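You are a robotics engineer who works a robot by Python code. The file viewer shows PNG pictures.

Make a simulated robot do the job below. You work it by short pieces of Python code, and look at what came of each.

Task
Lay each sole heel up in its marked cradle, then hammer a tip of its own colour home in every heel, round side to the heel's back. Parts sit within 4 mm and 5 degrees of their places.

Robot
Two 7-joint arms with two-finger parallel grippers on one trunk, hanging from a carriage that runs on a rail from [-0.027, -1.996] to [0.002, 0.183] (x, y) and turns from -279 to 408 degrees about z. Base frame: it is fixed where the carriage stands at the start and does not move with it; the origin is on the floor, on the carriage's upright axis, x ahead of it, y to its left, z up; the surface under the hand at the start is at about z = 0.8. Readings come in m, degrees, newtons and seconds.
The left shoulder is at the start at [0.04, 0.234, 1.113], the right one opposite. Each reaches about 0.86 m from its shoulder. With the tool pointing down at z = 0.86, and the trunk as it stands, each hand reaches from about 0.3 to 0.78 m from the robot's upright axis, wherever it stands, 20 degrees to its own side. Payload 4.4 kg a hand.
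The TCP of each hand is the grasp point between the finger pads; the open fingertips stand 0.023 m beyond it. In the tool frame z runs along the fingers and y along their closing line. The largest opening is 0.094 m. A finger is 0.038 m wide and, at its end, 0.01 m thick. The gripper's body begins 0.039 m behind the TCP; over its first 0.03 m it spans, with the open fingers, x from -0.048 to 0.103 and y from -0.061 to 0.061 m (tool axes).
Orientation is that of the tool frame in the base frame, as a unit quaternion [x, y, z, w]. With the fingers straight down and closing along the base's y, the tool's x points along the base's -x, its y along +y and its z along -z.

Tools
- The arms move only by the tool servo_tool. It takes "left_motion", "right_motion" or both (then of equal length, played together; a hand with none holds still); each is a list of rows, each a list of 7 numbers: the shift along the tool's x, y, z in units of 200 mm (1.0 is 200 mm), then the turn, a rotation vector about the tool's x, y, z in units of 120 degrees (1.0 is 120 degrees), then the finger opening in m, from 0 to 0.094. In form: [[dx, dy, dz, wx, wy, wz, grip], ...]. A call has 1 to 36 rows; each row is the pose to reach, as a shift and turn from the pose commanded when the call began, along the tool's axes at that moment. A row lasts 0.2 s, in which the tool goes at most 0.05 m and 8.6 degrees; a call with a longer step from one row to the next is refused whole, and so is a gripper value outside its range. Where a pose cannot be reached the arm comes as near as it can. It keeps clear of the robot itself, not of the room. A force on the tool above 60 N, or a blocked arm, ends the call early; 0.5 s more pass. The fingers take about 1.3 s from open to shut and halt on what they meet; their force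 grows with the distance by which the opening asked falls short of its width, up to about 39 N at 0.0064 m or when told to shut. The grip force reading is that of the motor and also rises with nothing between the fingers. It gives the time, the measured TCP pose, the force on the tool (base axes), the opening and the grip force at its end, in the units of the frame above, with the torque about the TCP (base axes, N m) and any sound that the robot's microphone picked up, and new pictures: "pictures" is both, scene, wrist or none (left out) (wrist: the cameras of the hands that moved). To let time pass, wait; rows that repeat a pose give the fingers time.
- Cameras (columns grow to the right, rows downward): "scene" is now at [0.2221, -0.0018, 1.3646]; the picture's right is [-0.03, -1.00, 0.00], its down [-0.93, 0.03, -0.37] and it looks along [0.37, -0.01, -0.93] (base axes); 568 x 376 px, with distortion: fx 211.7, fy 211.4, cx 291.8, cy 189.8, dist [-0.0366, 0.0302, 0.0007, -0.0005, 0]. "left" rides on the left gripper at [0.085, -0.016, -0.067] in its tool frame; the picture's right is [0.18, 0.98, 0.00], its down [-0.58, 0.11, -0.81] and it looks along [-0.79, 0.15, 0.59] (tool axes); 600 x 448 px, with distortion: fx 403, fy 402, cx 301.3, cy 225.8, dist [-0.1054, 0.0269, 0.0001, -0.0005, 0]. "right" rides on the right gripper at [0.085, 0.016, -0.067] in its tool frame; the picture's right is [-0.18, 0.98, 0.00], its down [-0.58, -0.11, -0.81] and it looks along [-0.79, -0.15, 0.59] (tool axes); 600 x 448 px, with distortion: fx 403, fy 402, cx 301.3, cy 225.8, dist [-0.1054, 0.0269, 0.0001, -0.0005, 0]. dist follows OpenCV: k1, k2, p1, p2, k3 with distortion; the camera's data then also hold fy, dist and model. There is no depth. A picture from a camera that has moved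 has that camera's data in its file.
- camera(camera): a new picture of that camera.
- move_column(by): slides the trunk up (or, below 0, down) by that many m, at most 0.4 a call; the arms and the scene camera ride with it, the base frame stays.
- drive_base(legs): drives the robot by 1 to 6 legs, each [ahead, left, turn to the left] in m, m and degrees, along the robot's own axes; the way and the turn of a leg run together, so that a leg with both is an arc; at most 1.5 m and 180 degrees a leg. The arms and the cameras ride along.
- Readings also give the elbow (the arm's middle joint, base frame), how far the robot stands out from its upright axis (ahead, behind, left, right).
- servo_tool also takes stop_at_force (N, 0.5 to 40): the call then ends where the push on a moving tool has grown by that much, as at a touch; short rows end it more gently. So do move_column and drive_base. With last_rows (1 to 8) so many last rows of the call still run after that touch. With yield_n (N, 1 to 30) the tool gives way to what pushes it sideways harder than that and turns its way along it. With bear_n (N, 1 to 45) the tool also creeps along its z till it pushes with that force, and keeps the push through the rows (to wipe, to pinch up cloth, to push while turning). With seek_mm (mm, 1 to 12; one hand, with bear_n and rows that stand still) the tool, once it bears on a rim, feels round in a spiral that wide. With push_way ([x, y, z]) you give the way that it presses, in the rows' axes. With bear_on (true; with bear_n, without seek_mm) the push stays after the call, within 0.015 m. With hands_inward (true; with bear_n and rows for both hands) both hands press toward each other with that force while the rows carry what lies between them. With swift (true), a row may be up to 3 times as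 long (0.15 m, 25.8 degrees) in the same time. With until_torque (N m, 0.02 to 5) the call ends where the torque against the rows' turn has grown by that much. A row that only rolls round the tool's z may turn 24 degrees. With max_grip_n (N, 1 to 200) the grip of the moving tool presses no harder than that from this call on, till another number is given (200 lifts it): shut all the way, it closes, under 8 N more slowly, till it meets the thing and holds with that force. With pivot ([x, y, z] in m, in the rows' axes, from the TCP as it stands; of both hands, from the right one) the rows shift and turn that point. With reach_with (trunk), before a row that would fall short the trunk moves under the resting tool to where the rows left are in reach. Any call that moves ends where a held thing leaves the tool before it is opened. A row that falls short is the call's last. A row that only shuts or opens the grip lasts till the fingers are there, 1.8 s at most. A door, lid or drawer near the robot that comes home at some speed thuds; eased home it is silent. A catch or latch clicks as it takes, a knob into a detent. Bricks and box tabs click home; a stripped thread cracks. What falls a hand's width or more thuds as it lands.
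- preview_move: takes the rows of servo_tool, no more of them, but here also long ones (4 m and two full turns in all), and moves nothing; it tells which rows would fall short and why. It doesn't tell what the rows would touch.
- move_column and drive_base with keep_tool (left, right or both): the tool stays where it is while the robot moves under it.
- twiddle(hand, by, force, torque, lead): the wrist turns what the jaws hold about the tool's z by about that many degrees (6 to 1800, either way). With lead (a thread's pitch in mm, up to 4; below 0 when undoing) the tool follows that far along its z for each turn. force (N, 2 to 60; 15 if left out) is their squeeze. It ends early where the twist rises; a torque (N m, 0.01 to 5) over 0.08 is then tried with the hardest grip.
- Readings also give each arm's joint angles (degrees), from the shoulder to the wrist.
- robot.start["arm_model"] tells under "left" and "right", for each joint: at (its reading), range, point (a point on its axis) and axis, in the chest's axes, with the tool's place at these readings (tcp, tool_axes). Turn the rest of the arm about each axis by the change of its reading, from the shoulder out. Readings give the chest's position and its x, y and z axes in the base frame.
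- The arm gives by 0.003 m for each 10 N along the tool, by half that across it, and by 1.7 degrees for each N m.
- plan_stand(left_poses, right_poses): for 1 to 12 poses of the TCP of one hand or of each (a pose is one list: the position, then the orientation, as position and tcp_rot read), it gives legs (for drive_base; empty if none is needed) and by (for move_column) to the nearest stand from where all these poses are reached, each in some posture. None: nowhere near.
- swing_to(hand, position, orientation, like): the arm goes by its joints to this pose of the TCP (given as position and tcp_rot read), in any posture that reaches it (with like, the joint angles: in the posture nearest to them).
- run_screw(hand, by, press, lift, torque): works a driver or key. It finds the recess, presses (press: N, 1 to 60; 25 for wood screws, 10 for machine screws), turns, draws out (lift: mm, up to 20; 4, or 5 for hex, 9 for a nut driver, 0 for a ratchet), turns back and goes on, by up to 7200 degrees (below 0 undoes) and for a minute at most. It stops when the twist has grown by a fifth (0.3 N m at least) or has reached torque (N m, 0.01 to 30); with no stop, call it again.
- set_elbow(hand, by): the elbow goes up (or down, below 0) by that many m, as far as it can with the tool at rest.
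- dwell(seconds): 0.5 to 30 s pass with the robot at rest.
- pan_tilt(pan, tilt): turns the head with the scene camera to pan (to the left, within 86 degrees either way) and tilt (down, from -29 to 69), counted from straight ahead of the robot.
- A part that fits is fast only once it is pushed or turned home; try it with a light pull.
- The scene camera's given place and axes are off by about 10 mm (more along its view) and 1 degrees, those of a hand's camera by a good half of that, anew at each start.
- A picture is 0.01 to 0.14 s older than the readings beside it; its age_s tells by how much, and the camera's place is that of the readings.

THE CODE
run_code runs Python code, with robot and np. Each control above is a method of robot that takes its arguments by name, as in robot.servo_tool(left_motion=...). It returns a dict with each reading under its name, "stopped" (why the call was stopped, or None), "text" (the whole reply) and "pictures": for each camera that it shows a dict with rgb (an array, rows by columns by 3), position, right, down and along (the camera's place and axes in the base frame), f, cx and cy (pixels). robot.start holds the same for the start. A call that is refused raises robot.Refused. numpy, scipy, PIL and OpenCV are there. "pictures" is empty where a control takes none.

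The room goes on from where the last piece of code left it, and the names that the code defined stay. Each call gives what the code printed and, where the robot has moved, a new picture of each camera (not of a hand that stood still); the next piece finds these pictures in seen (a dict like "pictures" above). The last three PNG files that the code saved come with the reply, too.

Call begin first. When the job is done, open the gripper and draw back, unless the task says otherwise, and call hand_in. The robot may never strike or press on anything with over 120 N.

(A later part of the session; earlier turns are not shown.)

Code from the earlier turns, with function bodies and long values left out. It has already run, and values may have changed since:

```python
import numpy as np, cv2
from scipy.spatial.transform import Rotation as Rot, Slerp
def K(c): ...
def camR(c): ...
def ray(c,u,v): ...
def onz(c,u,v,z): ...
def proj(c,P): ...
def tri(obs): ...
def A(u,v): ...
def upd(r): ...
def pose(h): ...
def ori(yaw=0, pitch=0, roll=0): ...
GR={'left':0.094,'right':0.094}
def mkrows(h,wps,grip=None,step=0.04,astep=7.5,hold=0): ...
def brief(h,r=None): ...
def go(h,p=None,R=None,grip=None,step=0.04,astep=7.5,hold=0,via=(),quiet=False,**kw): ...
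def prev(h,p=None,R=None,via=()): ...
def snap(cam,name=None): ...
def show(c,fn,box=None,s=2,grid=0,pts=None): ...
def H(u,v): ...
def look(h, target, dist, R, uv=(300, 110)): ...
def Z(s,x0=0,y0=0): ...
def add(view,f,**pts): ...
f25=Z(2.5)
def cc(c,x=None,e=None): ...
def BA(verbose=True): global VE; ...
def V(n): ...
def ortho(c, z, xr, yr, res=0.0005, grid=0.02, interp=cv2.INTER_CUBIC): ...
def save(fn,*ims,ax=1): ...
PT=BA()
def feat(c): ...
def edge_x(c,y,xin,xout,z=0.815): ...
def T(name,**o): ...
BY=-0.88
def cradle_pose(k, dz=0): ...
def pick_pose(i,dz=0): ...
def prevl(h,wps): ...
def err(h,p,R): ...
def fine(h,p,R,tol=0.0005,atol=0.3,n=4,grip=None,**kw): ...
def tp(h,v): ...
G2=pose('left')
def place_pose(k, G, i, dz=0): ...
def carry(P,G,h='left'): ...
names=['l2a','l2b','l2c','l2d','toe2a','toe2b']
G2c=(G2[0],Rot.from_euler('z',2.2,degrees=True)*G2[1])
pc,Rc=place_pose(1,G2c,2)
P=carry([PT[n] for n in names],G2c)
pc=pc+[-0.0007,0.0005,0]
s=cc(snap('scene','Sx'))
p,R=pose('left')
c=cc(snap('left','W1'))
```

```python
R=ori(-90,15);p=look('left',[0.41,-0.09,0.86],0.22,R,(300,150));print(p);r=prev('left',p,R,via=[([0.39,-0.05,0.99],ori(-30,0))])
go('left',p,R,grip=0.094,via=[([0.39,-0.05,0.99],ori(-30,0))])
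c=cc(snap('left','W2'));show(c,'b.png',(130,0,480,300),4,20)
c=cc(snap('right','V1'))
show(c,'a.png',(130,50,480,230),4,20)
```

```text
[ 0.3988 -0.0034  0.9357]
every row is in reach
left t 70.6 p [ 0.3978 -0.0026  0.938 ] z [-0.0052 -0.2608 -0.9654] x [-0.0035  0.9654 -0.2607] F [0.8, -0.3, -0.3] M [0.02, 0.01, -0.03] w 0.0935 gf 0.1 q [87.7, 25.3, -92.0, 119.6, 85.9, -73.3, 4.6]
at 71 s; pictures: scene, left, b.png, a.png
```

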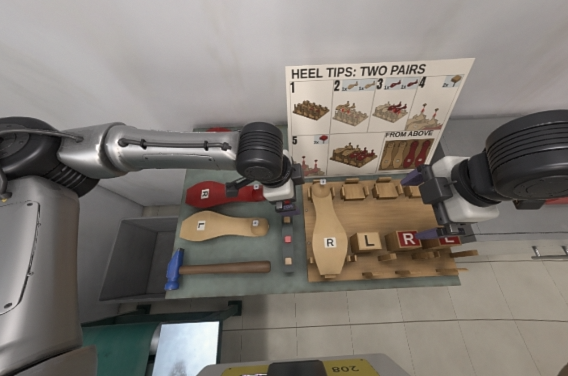

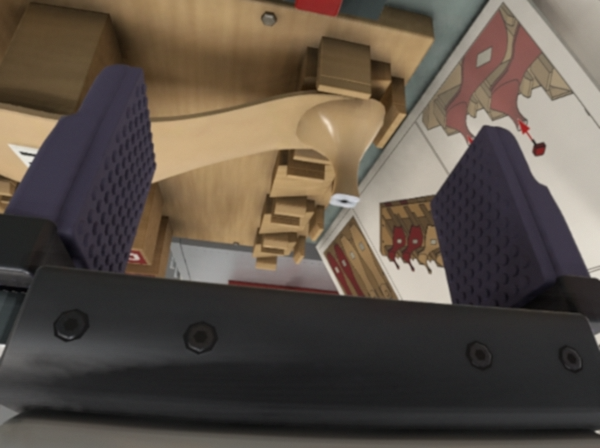

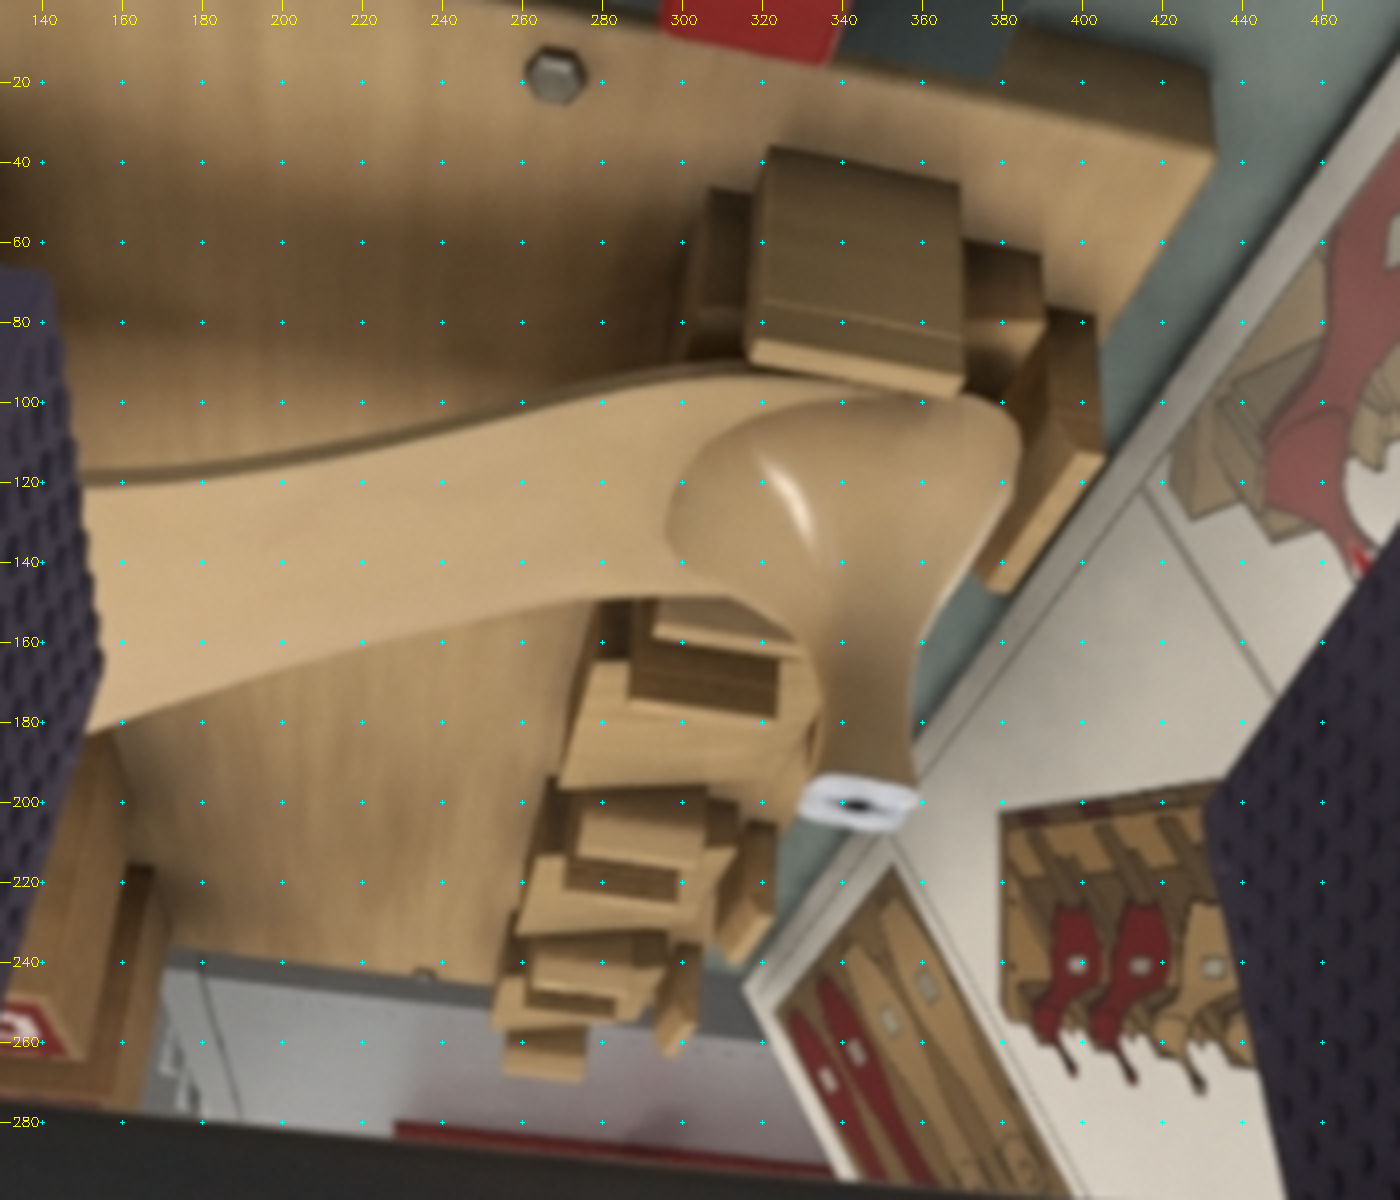

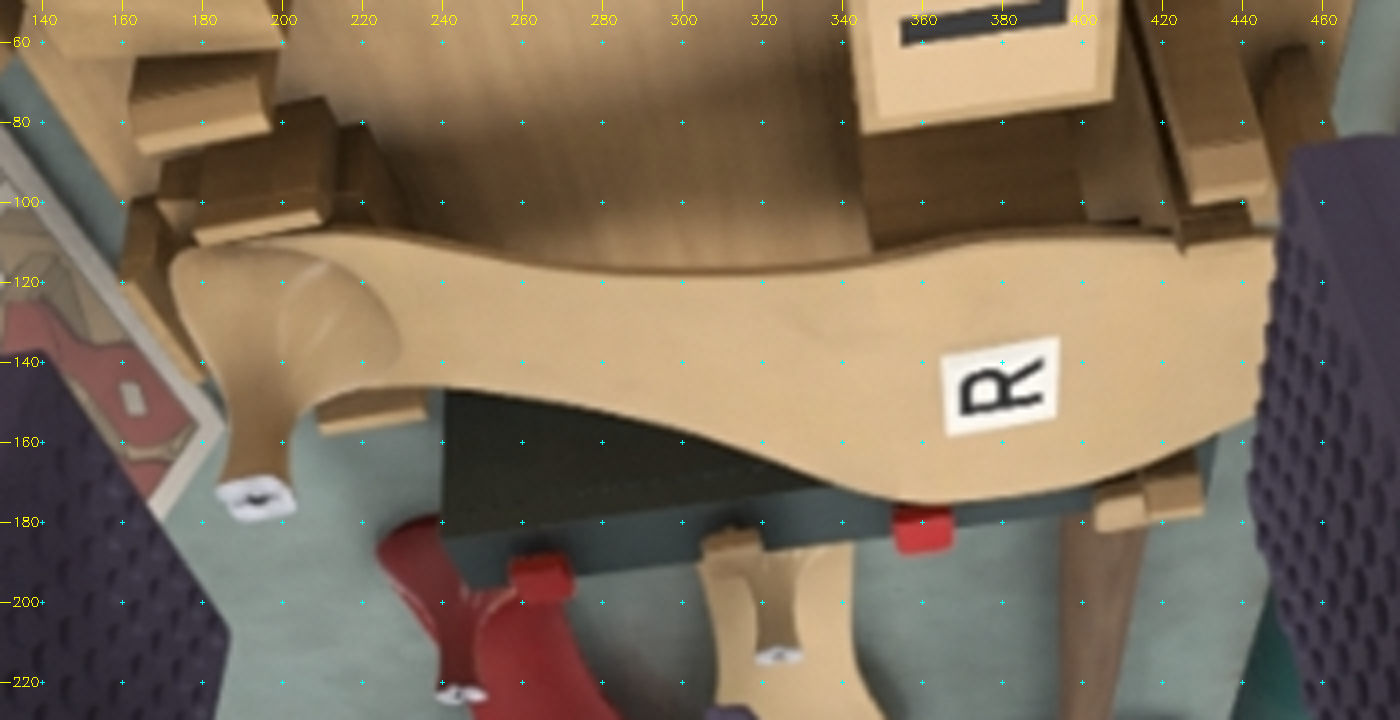

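```python
T('hole',W1=(289,203),W2=(343.5,200.7))
T('hole',W1=(289,203),W2=(343.5,200.7),V1=(193.5,174.3))
T('scA',W1=(384,50),W2=(268,18.5))
T('boFL',W1=(352,178),W2=(433.5,39.5))
print(PT['scA'],PT['boFL'])
p0,R0=pick_pose(2);p0[2]=0.8255;pc_,Rc_=cradle_pose(1);print('expected',pc_+Rc_.apply(R0.inv().apply(PT['heel2']-p0)))
```

```text
hole [ 0.4318 -0.0915  0.8918] 0.5
hole [ 0.4316 -0.0916  0.8916] 0.8
scA [ 0.3802 -0.0496  0.8182] 0.4
boFL [ 0.4645 -0.0426  0.8171] 0.7
[ 0.3794 -0.0488  0.8188] [ 0.4637 -0.0424  0.8165]
expected [ 0.4333 -0.0909  0.8837]
at 71 s; pictures: none, as the robot has not moved
```

```python
R=ori(-90,35);p=np.array([0.425,0.03,0.91]);r=prev('left',p,R)
go('left',p,R)
c=cc(snap('left','W3'));u,v=proj(c,[0.43,-0.07,0.845])[0];show(c,'a.png',(u-90,v-70,u+90,v+90),7,20)
R=ori(-90,-15);p=look('left',[0.235,-0.09,0.885],0.20,R,(300,130));print(p);r=prev('left',p,R,via=[([0.40,0.0,0.99],ori(-90,0))])
if 'every' in r['text']:
    go('left',p,R,via=[([0.40,0.0,0.99],ori(-90,0))])
    c=cc(snap('left','W4'));show(c,'b.png',(130,0,480,300),4,20)
```

```text
every row is in reach
left t 71.6 p [0.4246 0.0307 0.909 ] z [-0.0004 -0.5743 -0.8186] x [ 0.0013  0.8186 -0.5743] F [0.1, -0.3, 0.5] M [0.02, -0.03, 0.01] w 0.0935 gf 0.0 q [76.7, 38.0, -87.9, 119.5, 84.0, -55.3, -10.7]  
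[ 0.2276 -0.0705  0.9806]
every row is in reach
left t 74.1 p [ 0.2269 -0.0711  0.9776] z [ 0.0022  0.2663 -0.9639] x [-0.0046  0.9639  0.2663] F [0.3, 0.7, 0.8] M [-0.05, -0.02, 0.0] w 0.0935 gf 0.0 q [100.1, -7.2, -93.7, 122.2, 105.4, -92.7, 38.2]
at 74 s; pictures: scene, left, a.png, b.png
```

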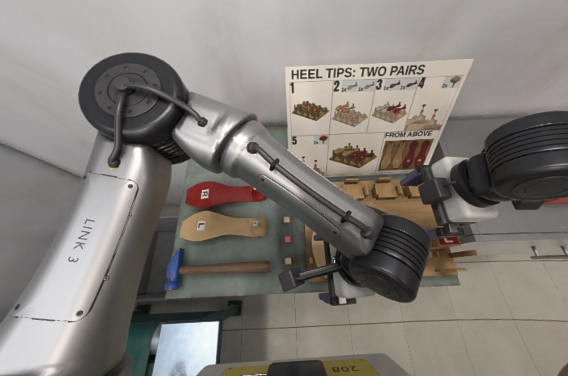

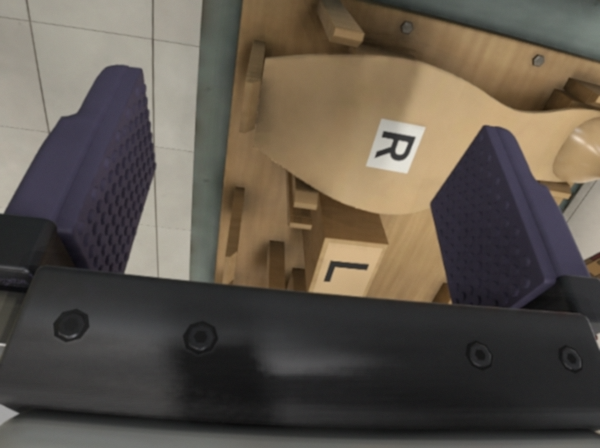

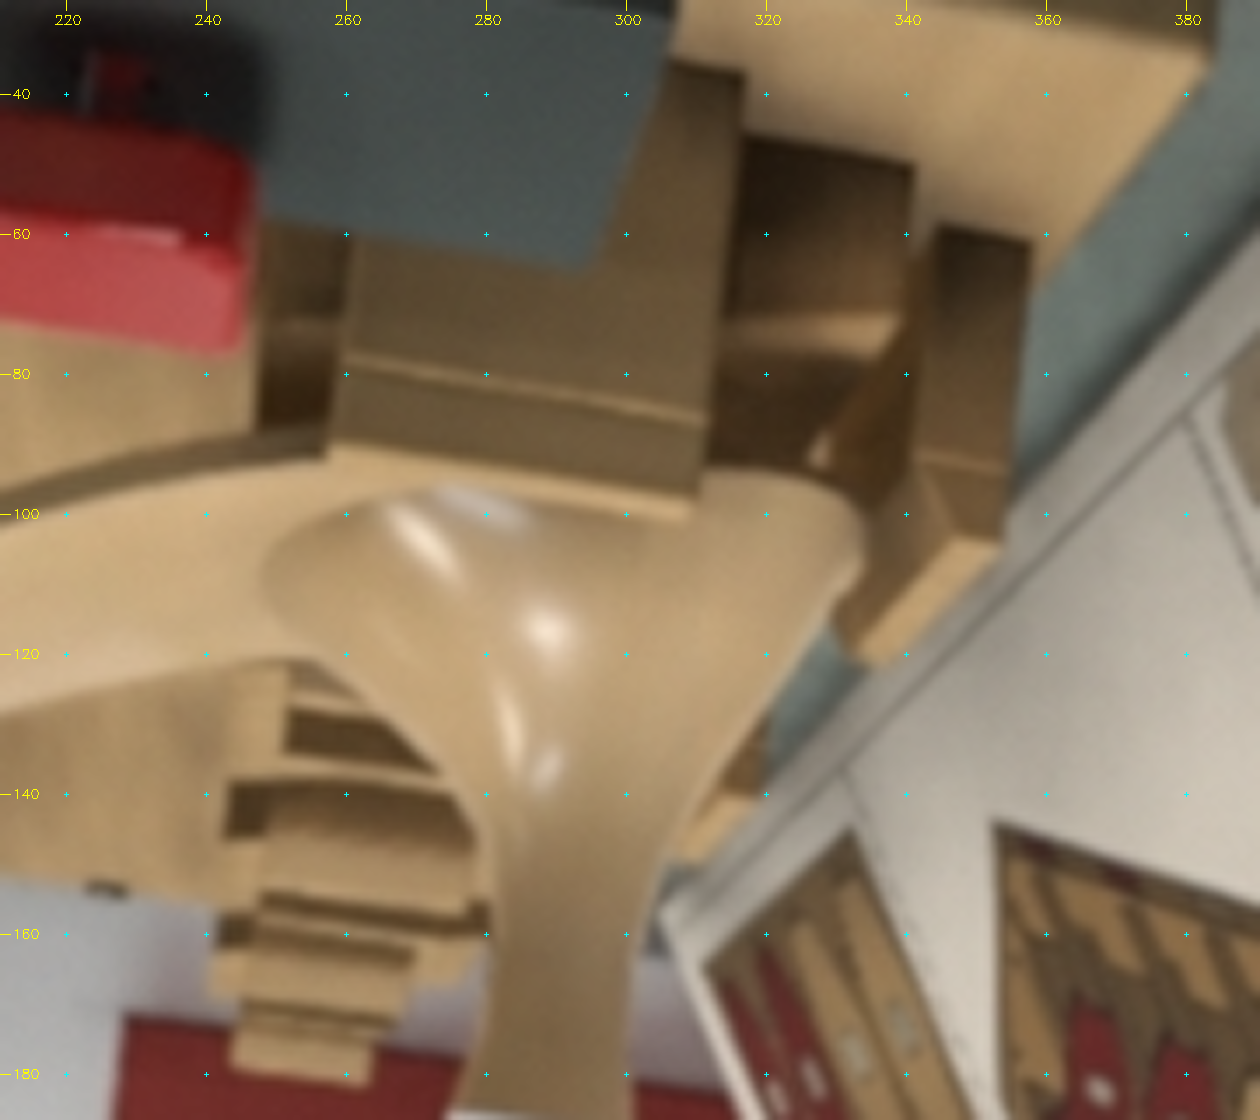

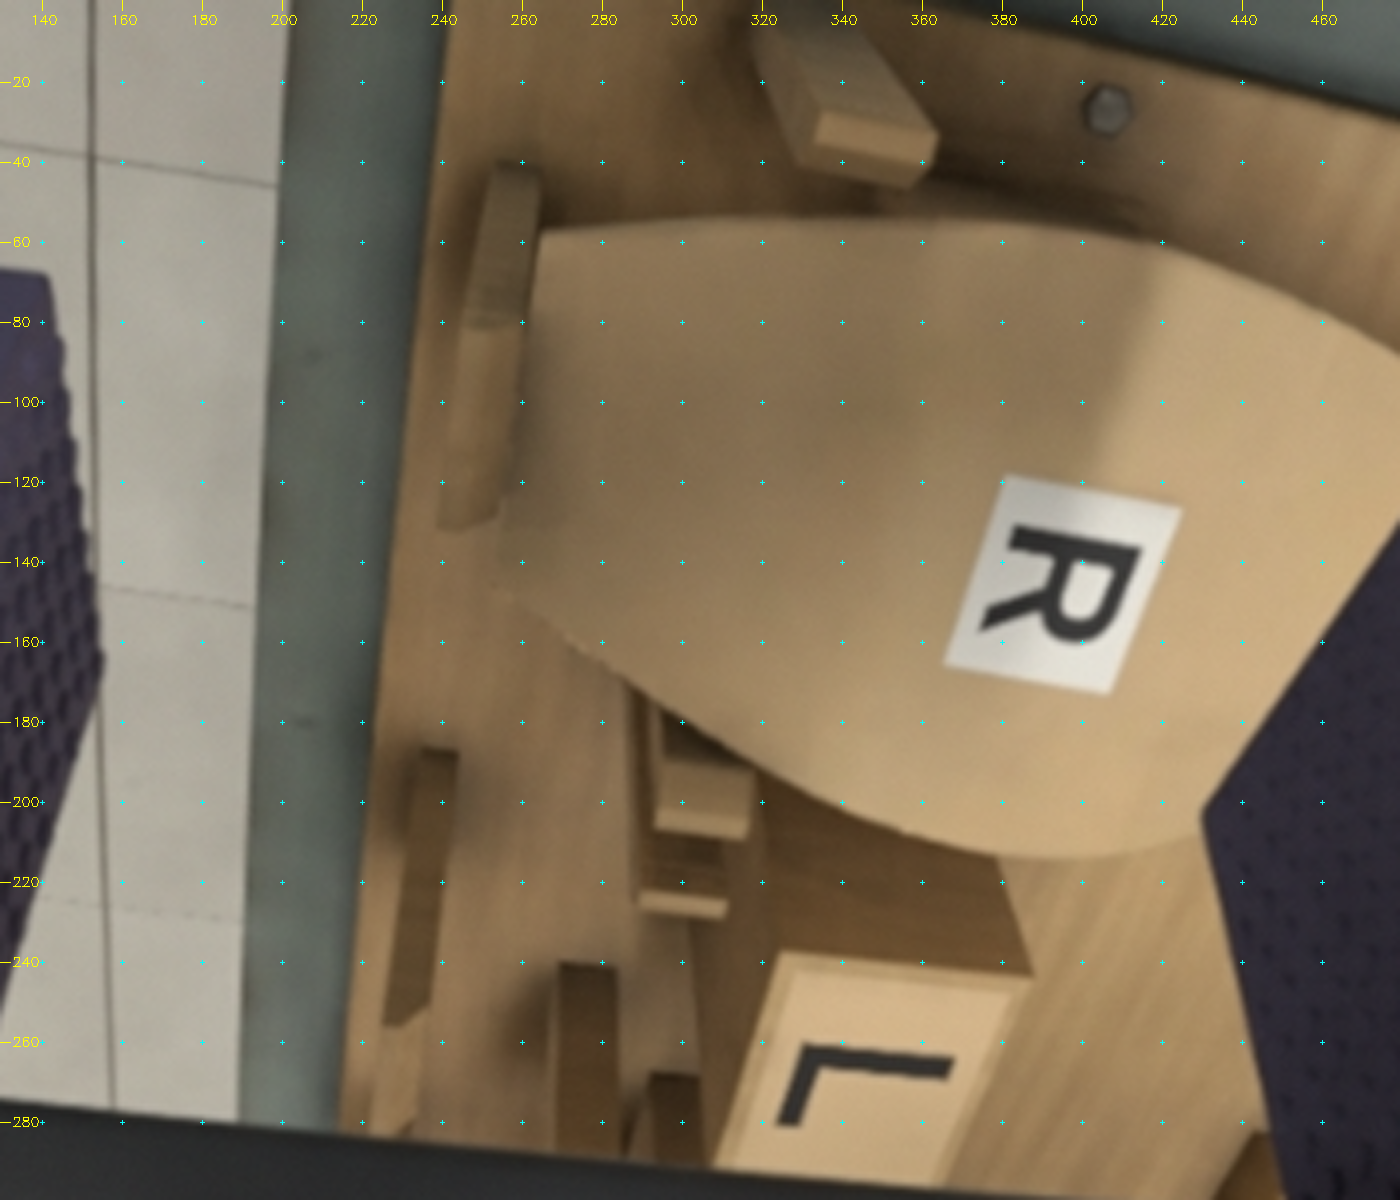

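```python
print(onz(V('L1'),*H(286,98),0.802),onz(V('E3'),*f25(362,607),0.802),PT['heel4'])
T('back4',L1=H(286,98),E3=f25(362,607))
print('toe now',onz(V('W4'),265,57.5,0.879),onz(V('W4'),254,145,0.879))
print('toepost',onz(V('W4'),264.5,43,0.8165),onz(V('W4'),243.5,187.5,0.8165))
c=V('W3')
for uv in [(341.5,91),(344.5,59),(347,103.5),(334,104),(333,108)]:
    o,d=ray(c,*uv)
    print(uv,[o+d*(y-o[1])/d[1] for y in(-0.073,-0.092)])
```

```text
[0.3447 0.0574 0.802 ] [0.3459 0.0576 0.802 ] [0.3434 0.0877 0.8514]
back4 [0.348  0.0549 0.7921] 0.4
toe now [ 0.2102 -0.0621  0.879 ] [ 0.2105 -0.1067  0.879 ]
toepost [ 0.2096 -0.0714  0.8165] [ 0.2077 -0.175   0.8165]
(341.5, 91) [array([ 0.4516, -0.073 ,  0.8365]), array([ 0.4556, -0.092 ,  0.8291])]
(344.5, 59) [array([ 0.4514, -0.073 ,  0.818 ]), array([ 0.4554, -0.092 ,  0.809 ])]
(347, 103.5) [array([ 0.4554, -0.073 ,  0.843 ]), array([ 0.4598, -0.092 ,  0.8362])]
(334, 104) [array([ 0.4482, -0.073 ,  0.8445]), array([ 0.4519, -0.092 ,  0.8378])]
(333, 108) [array([ 0.4479, -0.073 ,  0.8468]), array([ 0.4516, -0.092 ,  0.8403])]
at 74 s; pictures: none, as the robot has not moved
```

```python
B0=np.array([0.4535,-0.0920,0.8367]); Rs0=Rot.from_euler('z',BY,degrees=True)*Rot.from_euler('y',8.8,degrees=True)
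pg=B0+Rs0.apply([-0.089,-0.0017,0.021]); Rg=ori(BY+2.2,-8.8); print(pg)
go('left',pg+[0.01,0,0.10],Rg,grip=0.068,via=[([0.30,-0.07,1.01],ori(-60,-10))])
go('left',pg+[0.003,0,0.02],Rg,step=0.02,hold=1)
go('left',pg,Rg,step=0.01,hold=1,stop_at_force=4); fine('left',pg,Rg,n=3)
c=cc(snap('right','V1'));show(c,'a.png',(130,50,480,230),4,20)
```

```text
[ 0.3687 -0.0924  0.8711]
left t 77.2 p [ 0.3798 -0.0936  0.9752] z [-0.1554 -0.0117 -0.9878] x [-0.9876 -0.0211  0.1556] F [0.2, 0.2, -0.1] M [0.03, 0.03, 0.03] w 0.0683 gf 0.2 q [101.2, 4.2, -98.8, 102.2, 108.3, -78.5, 96.0]  
left t 78.6 p [ 0.3729 -0.0923  0.8903] z [-0.1516 -0.0017 -0.9884] x [-0.9882 -0.0219  0.1516] F [-0.5, -0.1, -0.5] M [-0.02, -0.04, 0.03] w 0.0683 gf 0.1 q [94.4, 2.7, -105.9, 102.3, 100.2, -72.5, 97.4]  
left t 80.0 p [ 0.3679 -0.0918  0.869 ] z [-0.1516  0.0005 -0.9884] x [-0.9882 -0.0201  0.1515] F [0.5, -0.1, -0.3] M [0.02, 0.01, -0.01] w 0.0683 gf 0.0 q [92.7, 2.2, -107.3, 102.3, 98.1, -71.2, 98.2]  
fine 2 [0.9 0.  2. ] [-0.1   0.08  0.06]
at 82 s; pictures: scene, left, a.png
```

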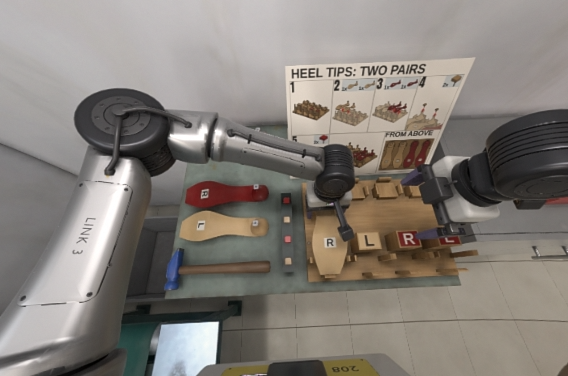

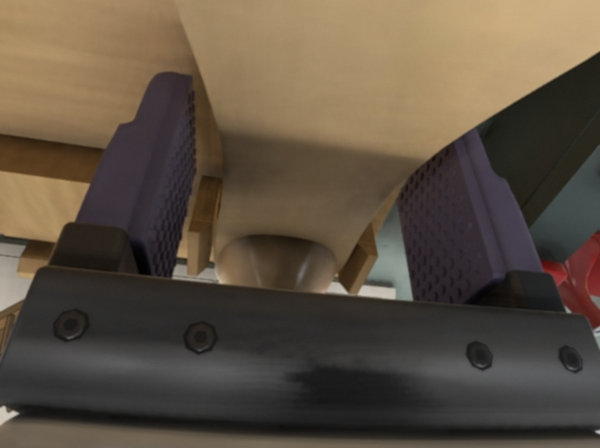

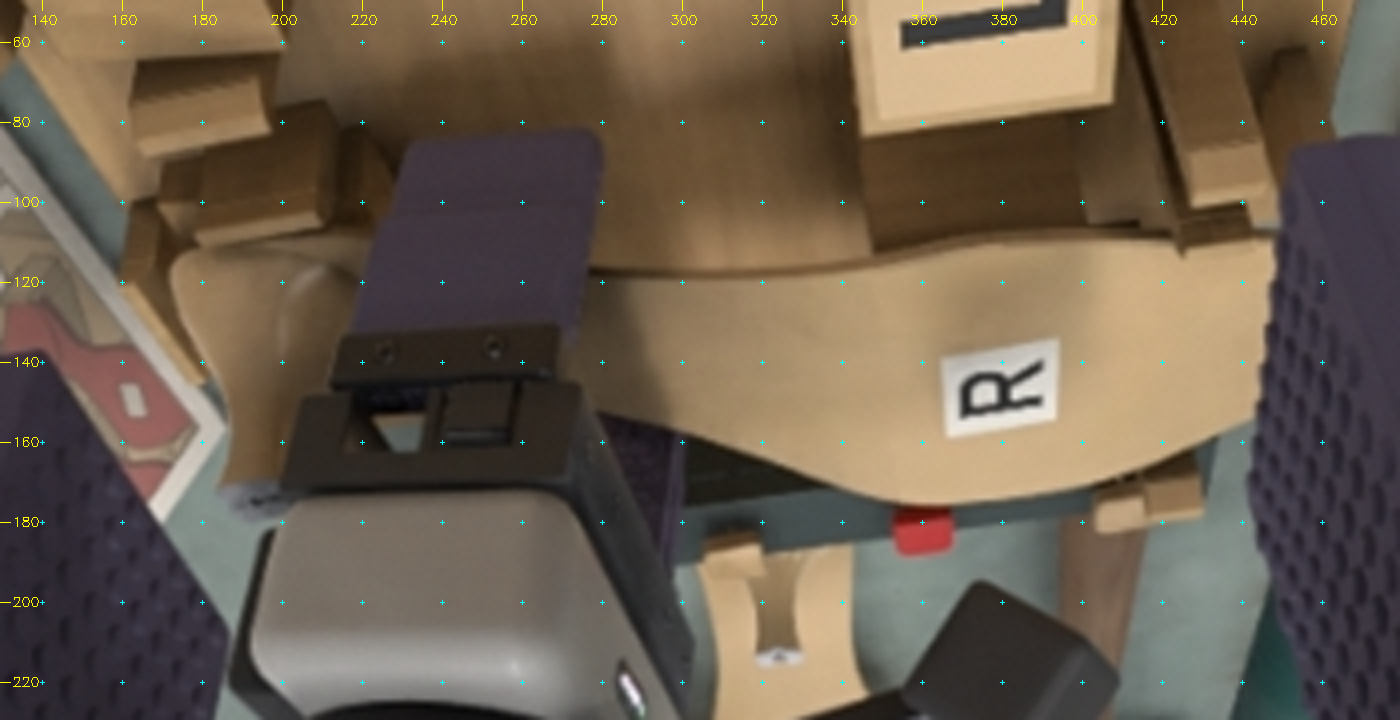

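```python
def hold(h,grip,n=3,**kw):
    GR[h]=grip
    r=upd(robot.servo_tool(**{h+'_motion':[[0,0,0,0,0,0,grip]]*n},**kw)); brief(h); return r
hold('left',0.040,4,max_grip_n=30)
G=pose('left'); Bt=G[1].inv().apply(B0-G[0]); Rrel=Rs0.inv()*G[1]
def sole_tcp(B,pitch,yaw=BY):
    R=Rot.from_euler('z',yaw,degrees=True)*Rot.from_euler('y',pitch,degrees=True)*Rrel
    return np.array(B)-R.apply(Bt),R
go('left',*sole_tcp(B0+[0.0005,0,0.004],15.5),step=0.004,astep=1.2,hold=1)
print('B',tp('left',Bt))
go('left',*sole_tcp([0.4505,-0.0915,0.839],15.5),step=0.004,astep=1.2,hold=1)
print('B',tp('left',Bt))
c=cc(snap('right','V1'));show(c,'a.png',(130,50,480,230),4,20)
```

```text
left t 83.5 p [ 0.3679 -0.0924  0.869 ] z [-0.1515 -0.0037 -0.9884] x [-0.9882 -0.0218  0.1516] F [-0.6, -0.6, 0.0] M [-0.02, 0.03, -0.02] w 0.0496 gf 26.7 q [92.6, 2.4, -107.3, 102.6, 97.9, -71.2, 98.3]  
left t 85.1 p [ 0.3727 -0.0903  0.884 ] z [-0.2656  0.001  -0.9641] x [-0.9639 -0.0223  0.2655] F [0.1, 0.2, -1.3] M [-0.02, -0.03, -0.03] w 0.0496 gf 26.6 q [91.5, 3.2, -104.4, 99.1, 105.1, -74.7, 92.9]  
B [ 0.454  -0.0898  0.842 ]
left t 85.9 p [ 0.369  -0.0936  0.8804] z [-0.2637  0.0033 -0.9646] x [-0.9644 -0.0206  0.2636] F [-0.1, 0.3, -1.1] M [0.03, 0.02, 0.03] w 0.0496 gf 26.3 q [91.2, 2.9, -104.6, 99.1, 104.7, -74.4, 93.3]  
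B [ 0.4503 -0.0932  0.8385]
at 86 s; pictures: scene, left, a.png
```

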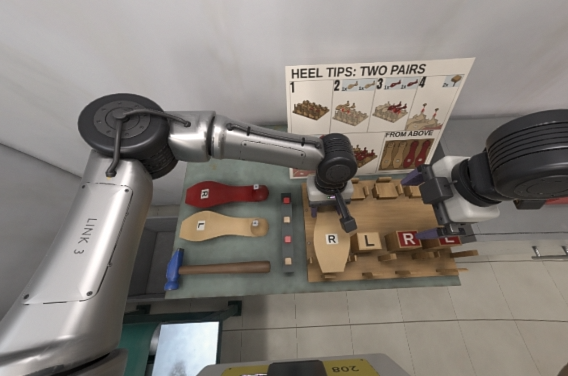

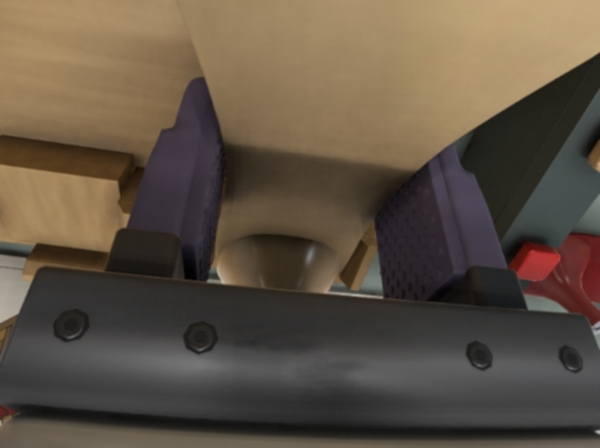

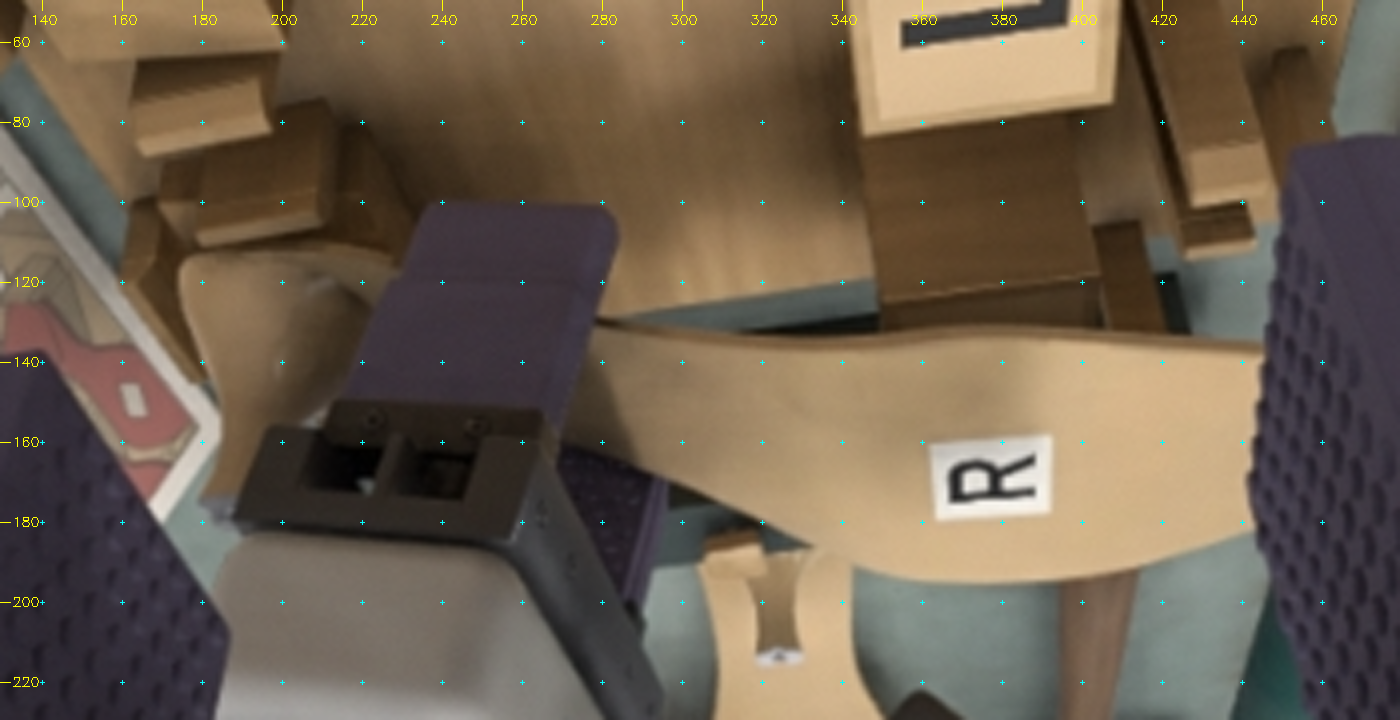

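```python
go('left',*sole_tcp([0.4512,-0.0912,0.8275],15.5),step=0.0015,hold=1,stop_at_force=2.5)
print('B',tp('left',Bt))
c=cc(snap('right','V1'));a=show(c,None,(130,50,480,230),4,20)
B=tp('left',Bt)
if B[2]<0.8315:
    go('left',*sole_tcp([0.4525,-0.0912,B[2]],11.8),step=0.001,astep=0.5,hold=1,stop_at_force=2.5)
    print('B',tp('left',Bt))
c=cc(snap('right','V1'));save('a.png',a,show(c,None,(130,50,480,230),4,20),ax=0)
```

```text
left t 87.5 p [ 0.369  -0.0926  0.8756] z [-0.2735  0.0009 -0.9619] x [-0.9616 -0.0223  0.2734] F [-0.3, -0.4, -1.4] M [0.02, 0.03, 0.0] w 0.0496 gf 26.9 q [90.5, 2.8, -104.8, 98.7, 104.6, -74.3, 92.9] STOP stopped in row 6 (left hand): the force on the tool changed by as much as was asked; the commanded pose now lies on the row's line, as far along as the tool got
B [ 0.4499 -0.0921  0.8329]
at 88 s; pictures: scene, left, a.png
```

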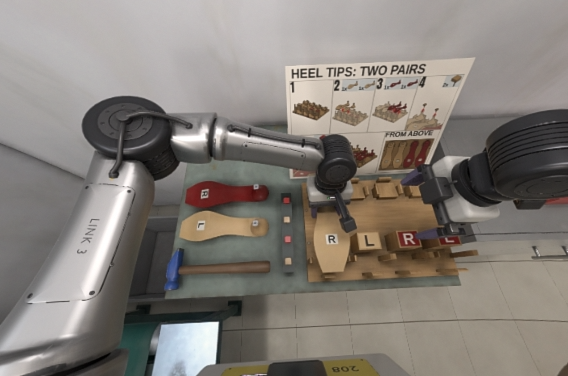

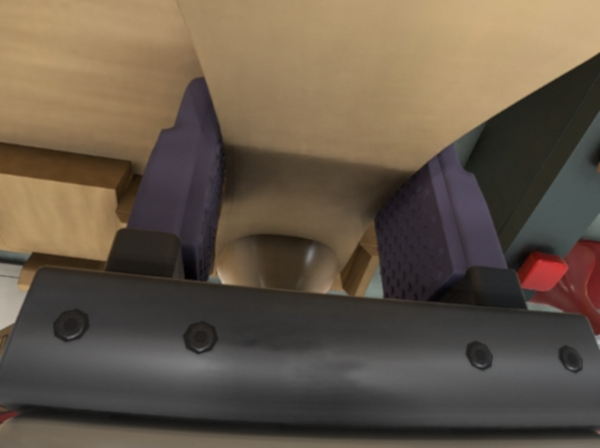

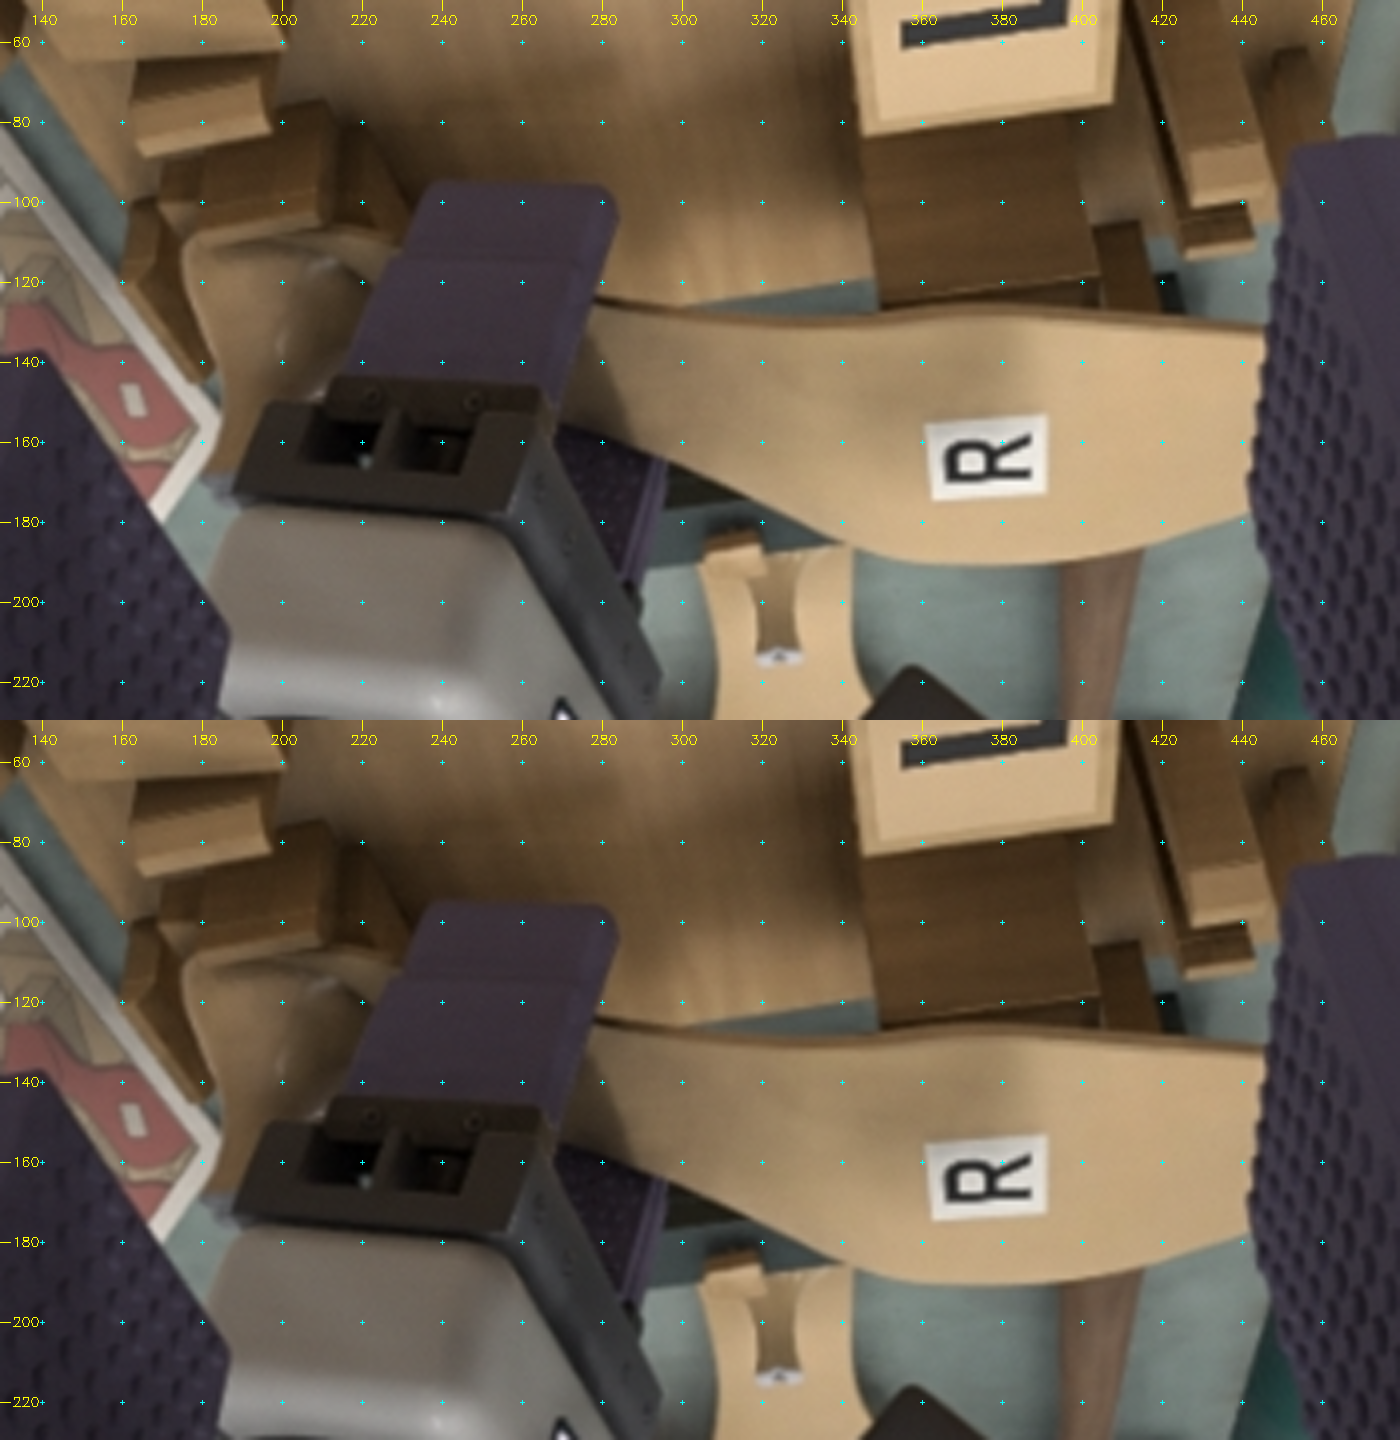

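```python
go('left',*sole_tcp([0.4512,-0.0912,0.8270],15.5),step=0.0015,hold=2,stop_at_force=4)
print('B',tp('left',Bt))
c=cc(snap('right','V1'));a=show(c,None,(130,50,480,230),4,20)
B=tp('left',Bt)
if B[2]<0.8305:
    go('left',*sole_tcp([0.4525,-0.0912,max(B[2],0.8275)],11.8),step=0.001,astep=0.5,hold=2,stop_at_force=4)
    print('B',tp('left',Bt))
c=cc(snap('right','V1'));save('a.png',a,show(c,None,(130,50,480,230),4,20),ax=0)
```

```text
left t 89.3 p [ 0.37   -0.0924  0.8715] z [-0.2635 -0.0099 -0.9646] x [-0.9642 -0.0289  0.2637] F [-0.8, 0.6, -0.5] M [-0.01, -0.02, -0.03] w 0.0496 gf 26.1 q [90.2, 3.2, -105.1, 99.1, 103.6, -73.4, 93.5]  
B [ 0.4513 -0.0915  0.8296]
left t 91.8 p [ 0.3674 -0.0918  0.8649] z [-0.2029 -0.0018 -0.9792] x [-0.979  -0.0179  0.2029] F [-0.5, -0.4, -0.4] M [0.01, 0.01, 0.02] w 0.0496 gf 26.4 q [90.9, 2.7, -106.4, 100.7, 99.9, -72.3, 95.7]  
B [ 0.4512 -0.0917  0.8282]
at 92 s; pictures: scene, left, a.png
```

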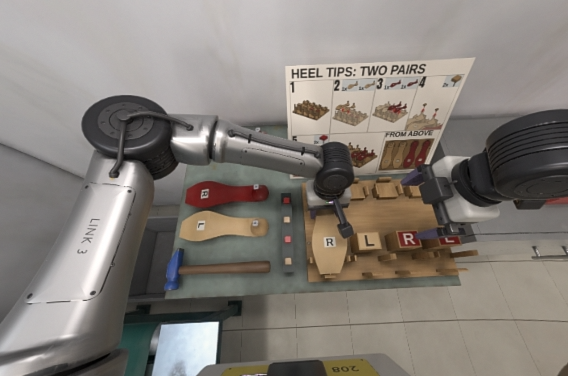

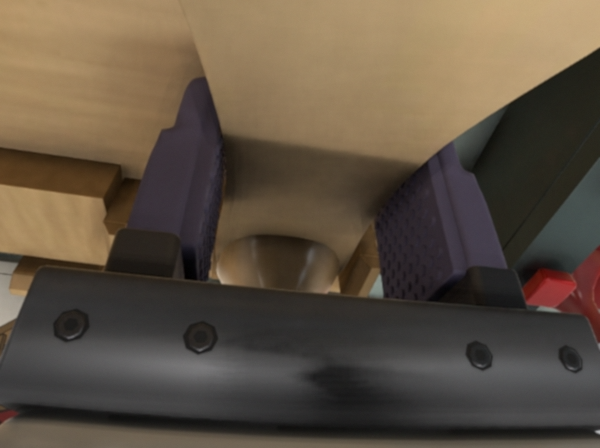

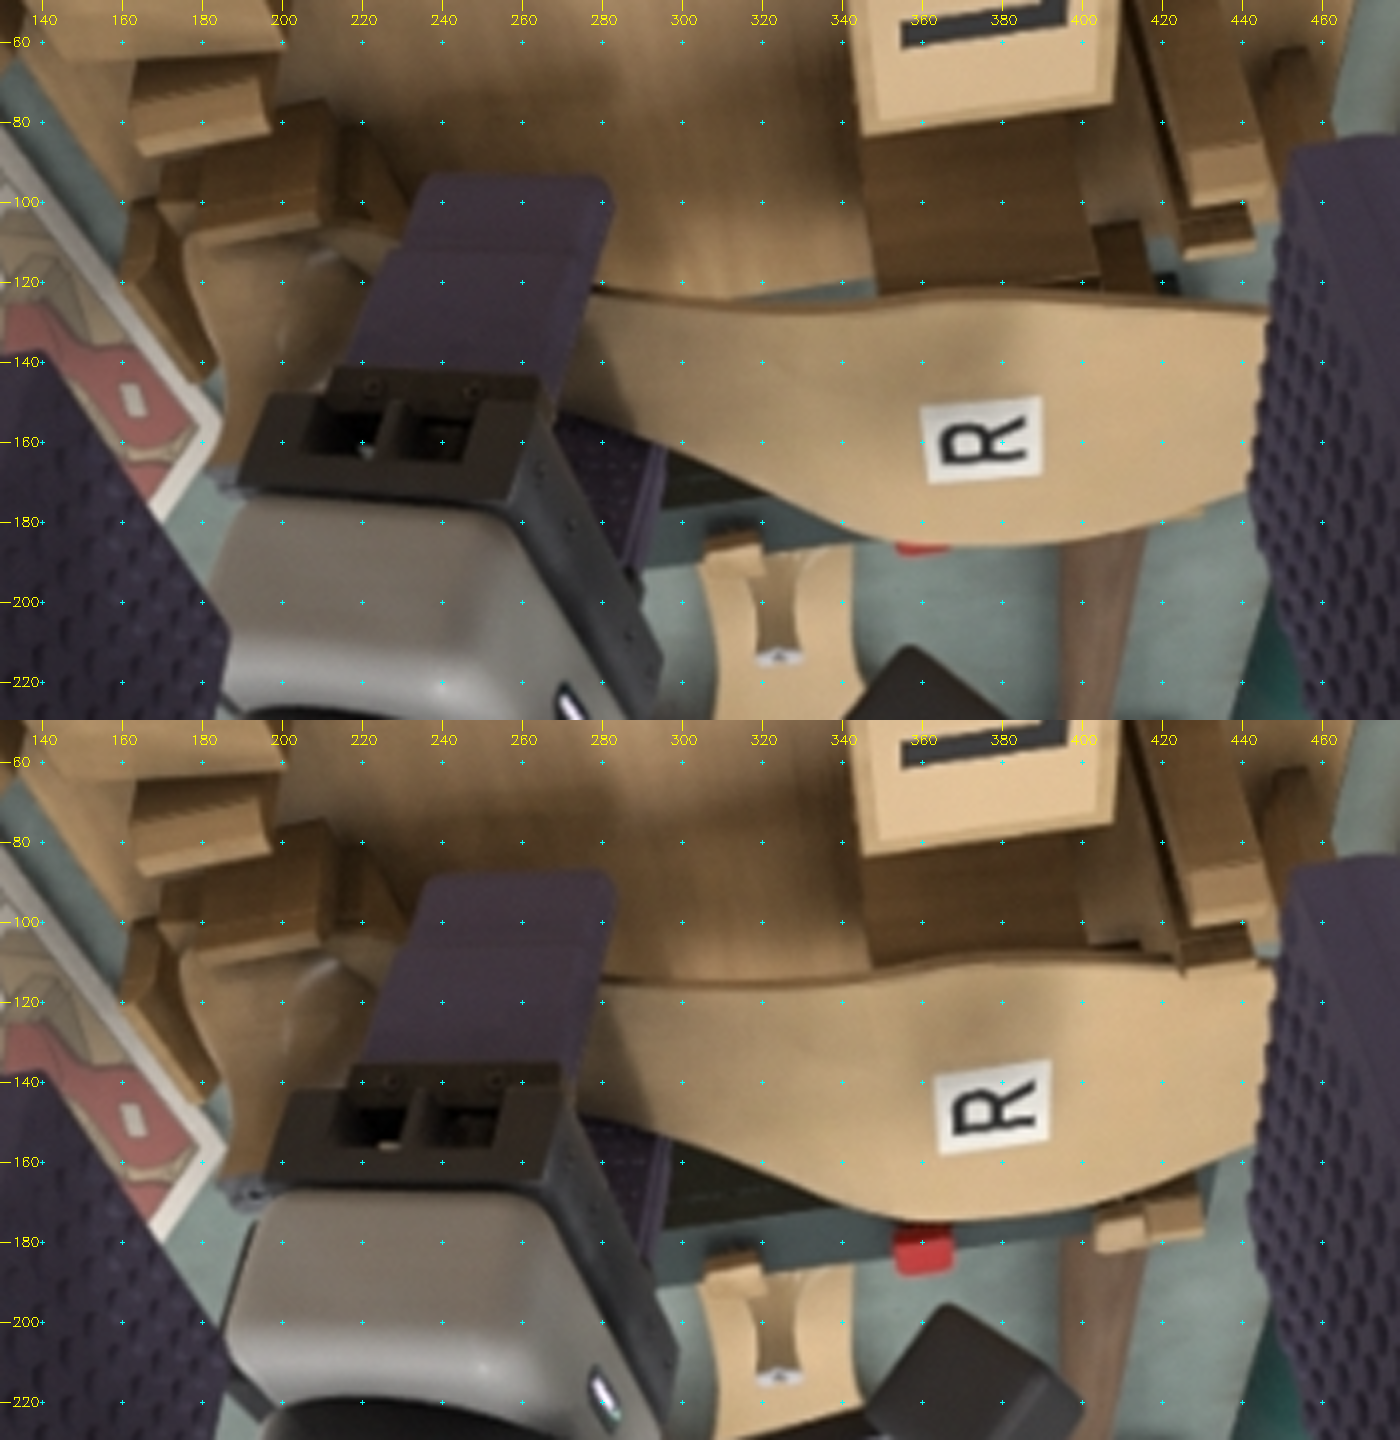

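```python
hold('left',0.068,4)
p,R=pose('left')
go('left',p+R.apply([0,0,-0.08]),R,step=0.02,hold=1)
c=cc(snap('left','W1'));show(c,'b.png',(180,40,400,260),4,20)
c=cc(snap('right','V1'));show(c,'a.png',(130,50,480,230),4,20)
R=ori(-90,35);p=np.array([0.425,0.03,0.91])
go('left',p,R,grip=0.094,via=[([0.39,-0.05,0.99],ori(-30,0)),([0.41,0.02,0.96],ori(-90,20))])
c=cc(snap('left','W3'));u,v=proj(c,[0.43,-0.07,0.845])[0];show(c,'c.png',(u-90,v-50,u+90,v+110),6,20)
```

```text
left t 93.2 p [ 0.3674 -0.0918  0.8647] z [-0.2029 -0.0018 -0.9792] x [-0.979  -0.0179  0.2029] F [-0.9, 0.7, 1.0] M [0.01, -0.01, -0.03] w 0.0684 gf 0.2 q [90.8, 2.7, -106.4, 100.7, 99.9, -72.3, 95.7]  
left t 94.6 p [ 0.3865 -0.0894  0.9433] z [-0.2048 -0.0021 -0.9788] x [-0.9786 -0.0199  0.2048] F [-0.1, -0.9, 0.8] M [-0.01, -0.02, 0.01] w 0.0684 gf 0.2 q [97.1, 4.4, -100.4, 100.2, 107.3, -78.3, 93.3]  
left t 98.4 p [0.4252 0.0302 0.9111] z [ 0.0037 -0.5695 -0.822 ] x [ 0.0071  0.822  -0.5695] F [0.6, 0.4, -0.2] M [0.0, 0.03, 0.0] w 0.0942 gf 0.1 q [83.1, 38.0, -94.9, 119.9, 86.0, -50.4, -9.8]
at 98 s; pictures: scene, left, b.png, a.png, c.png
```

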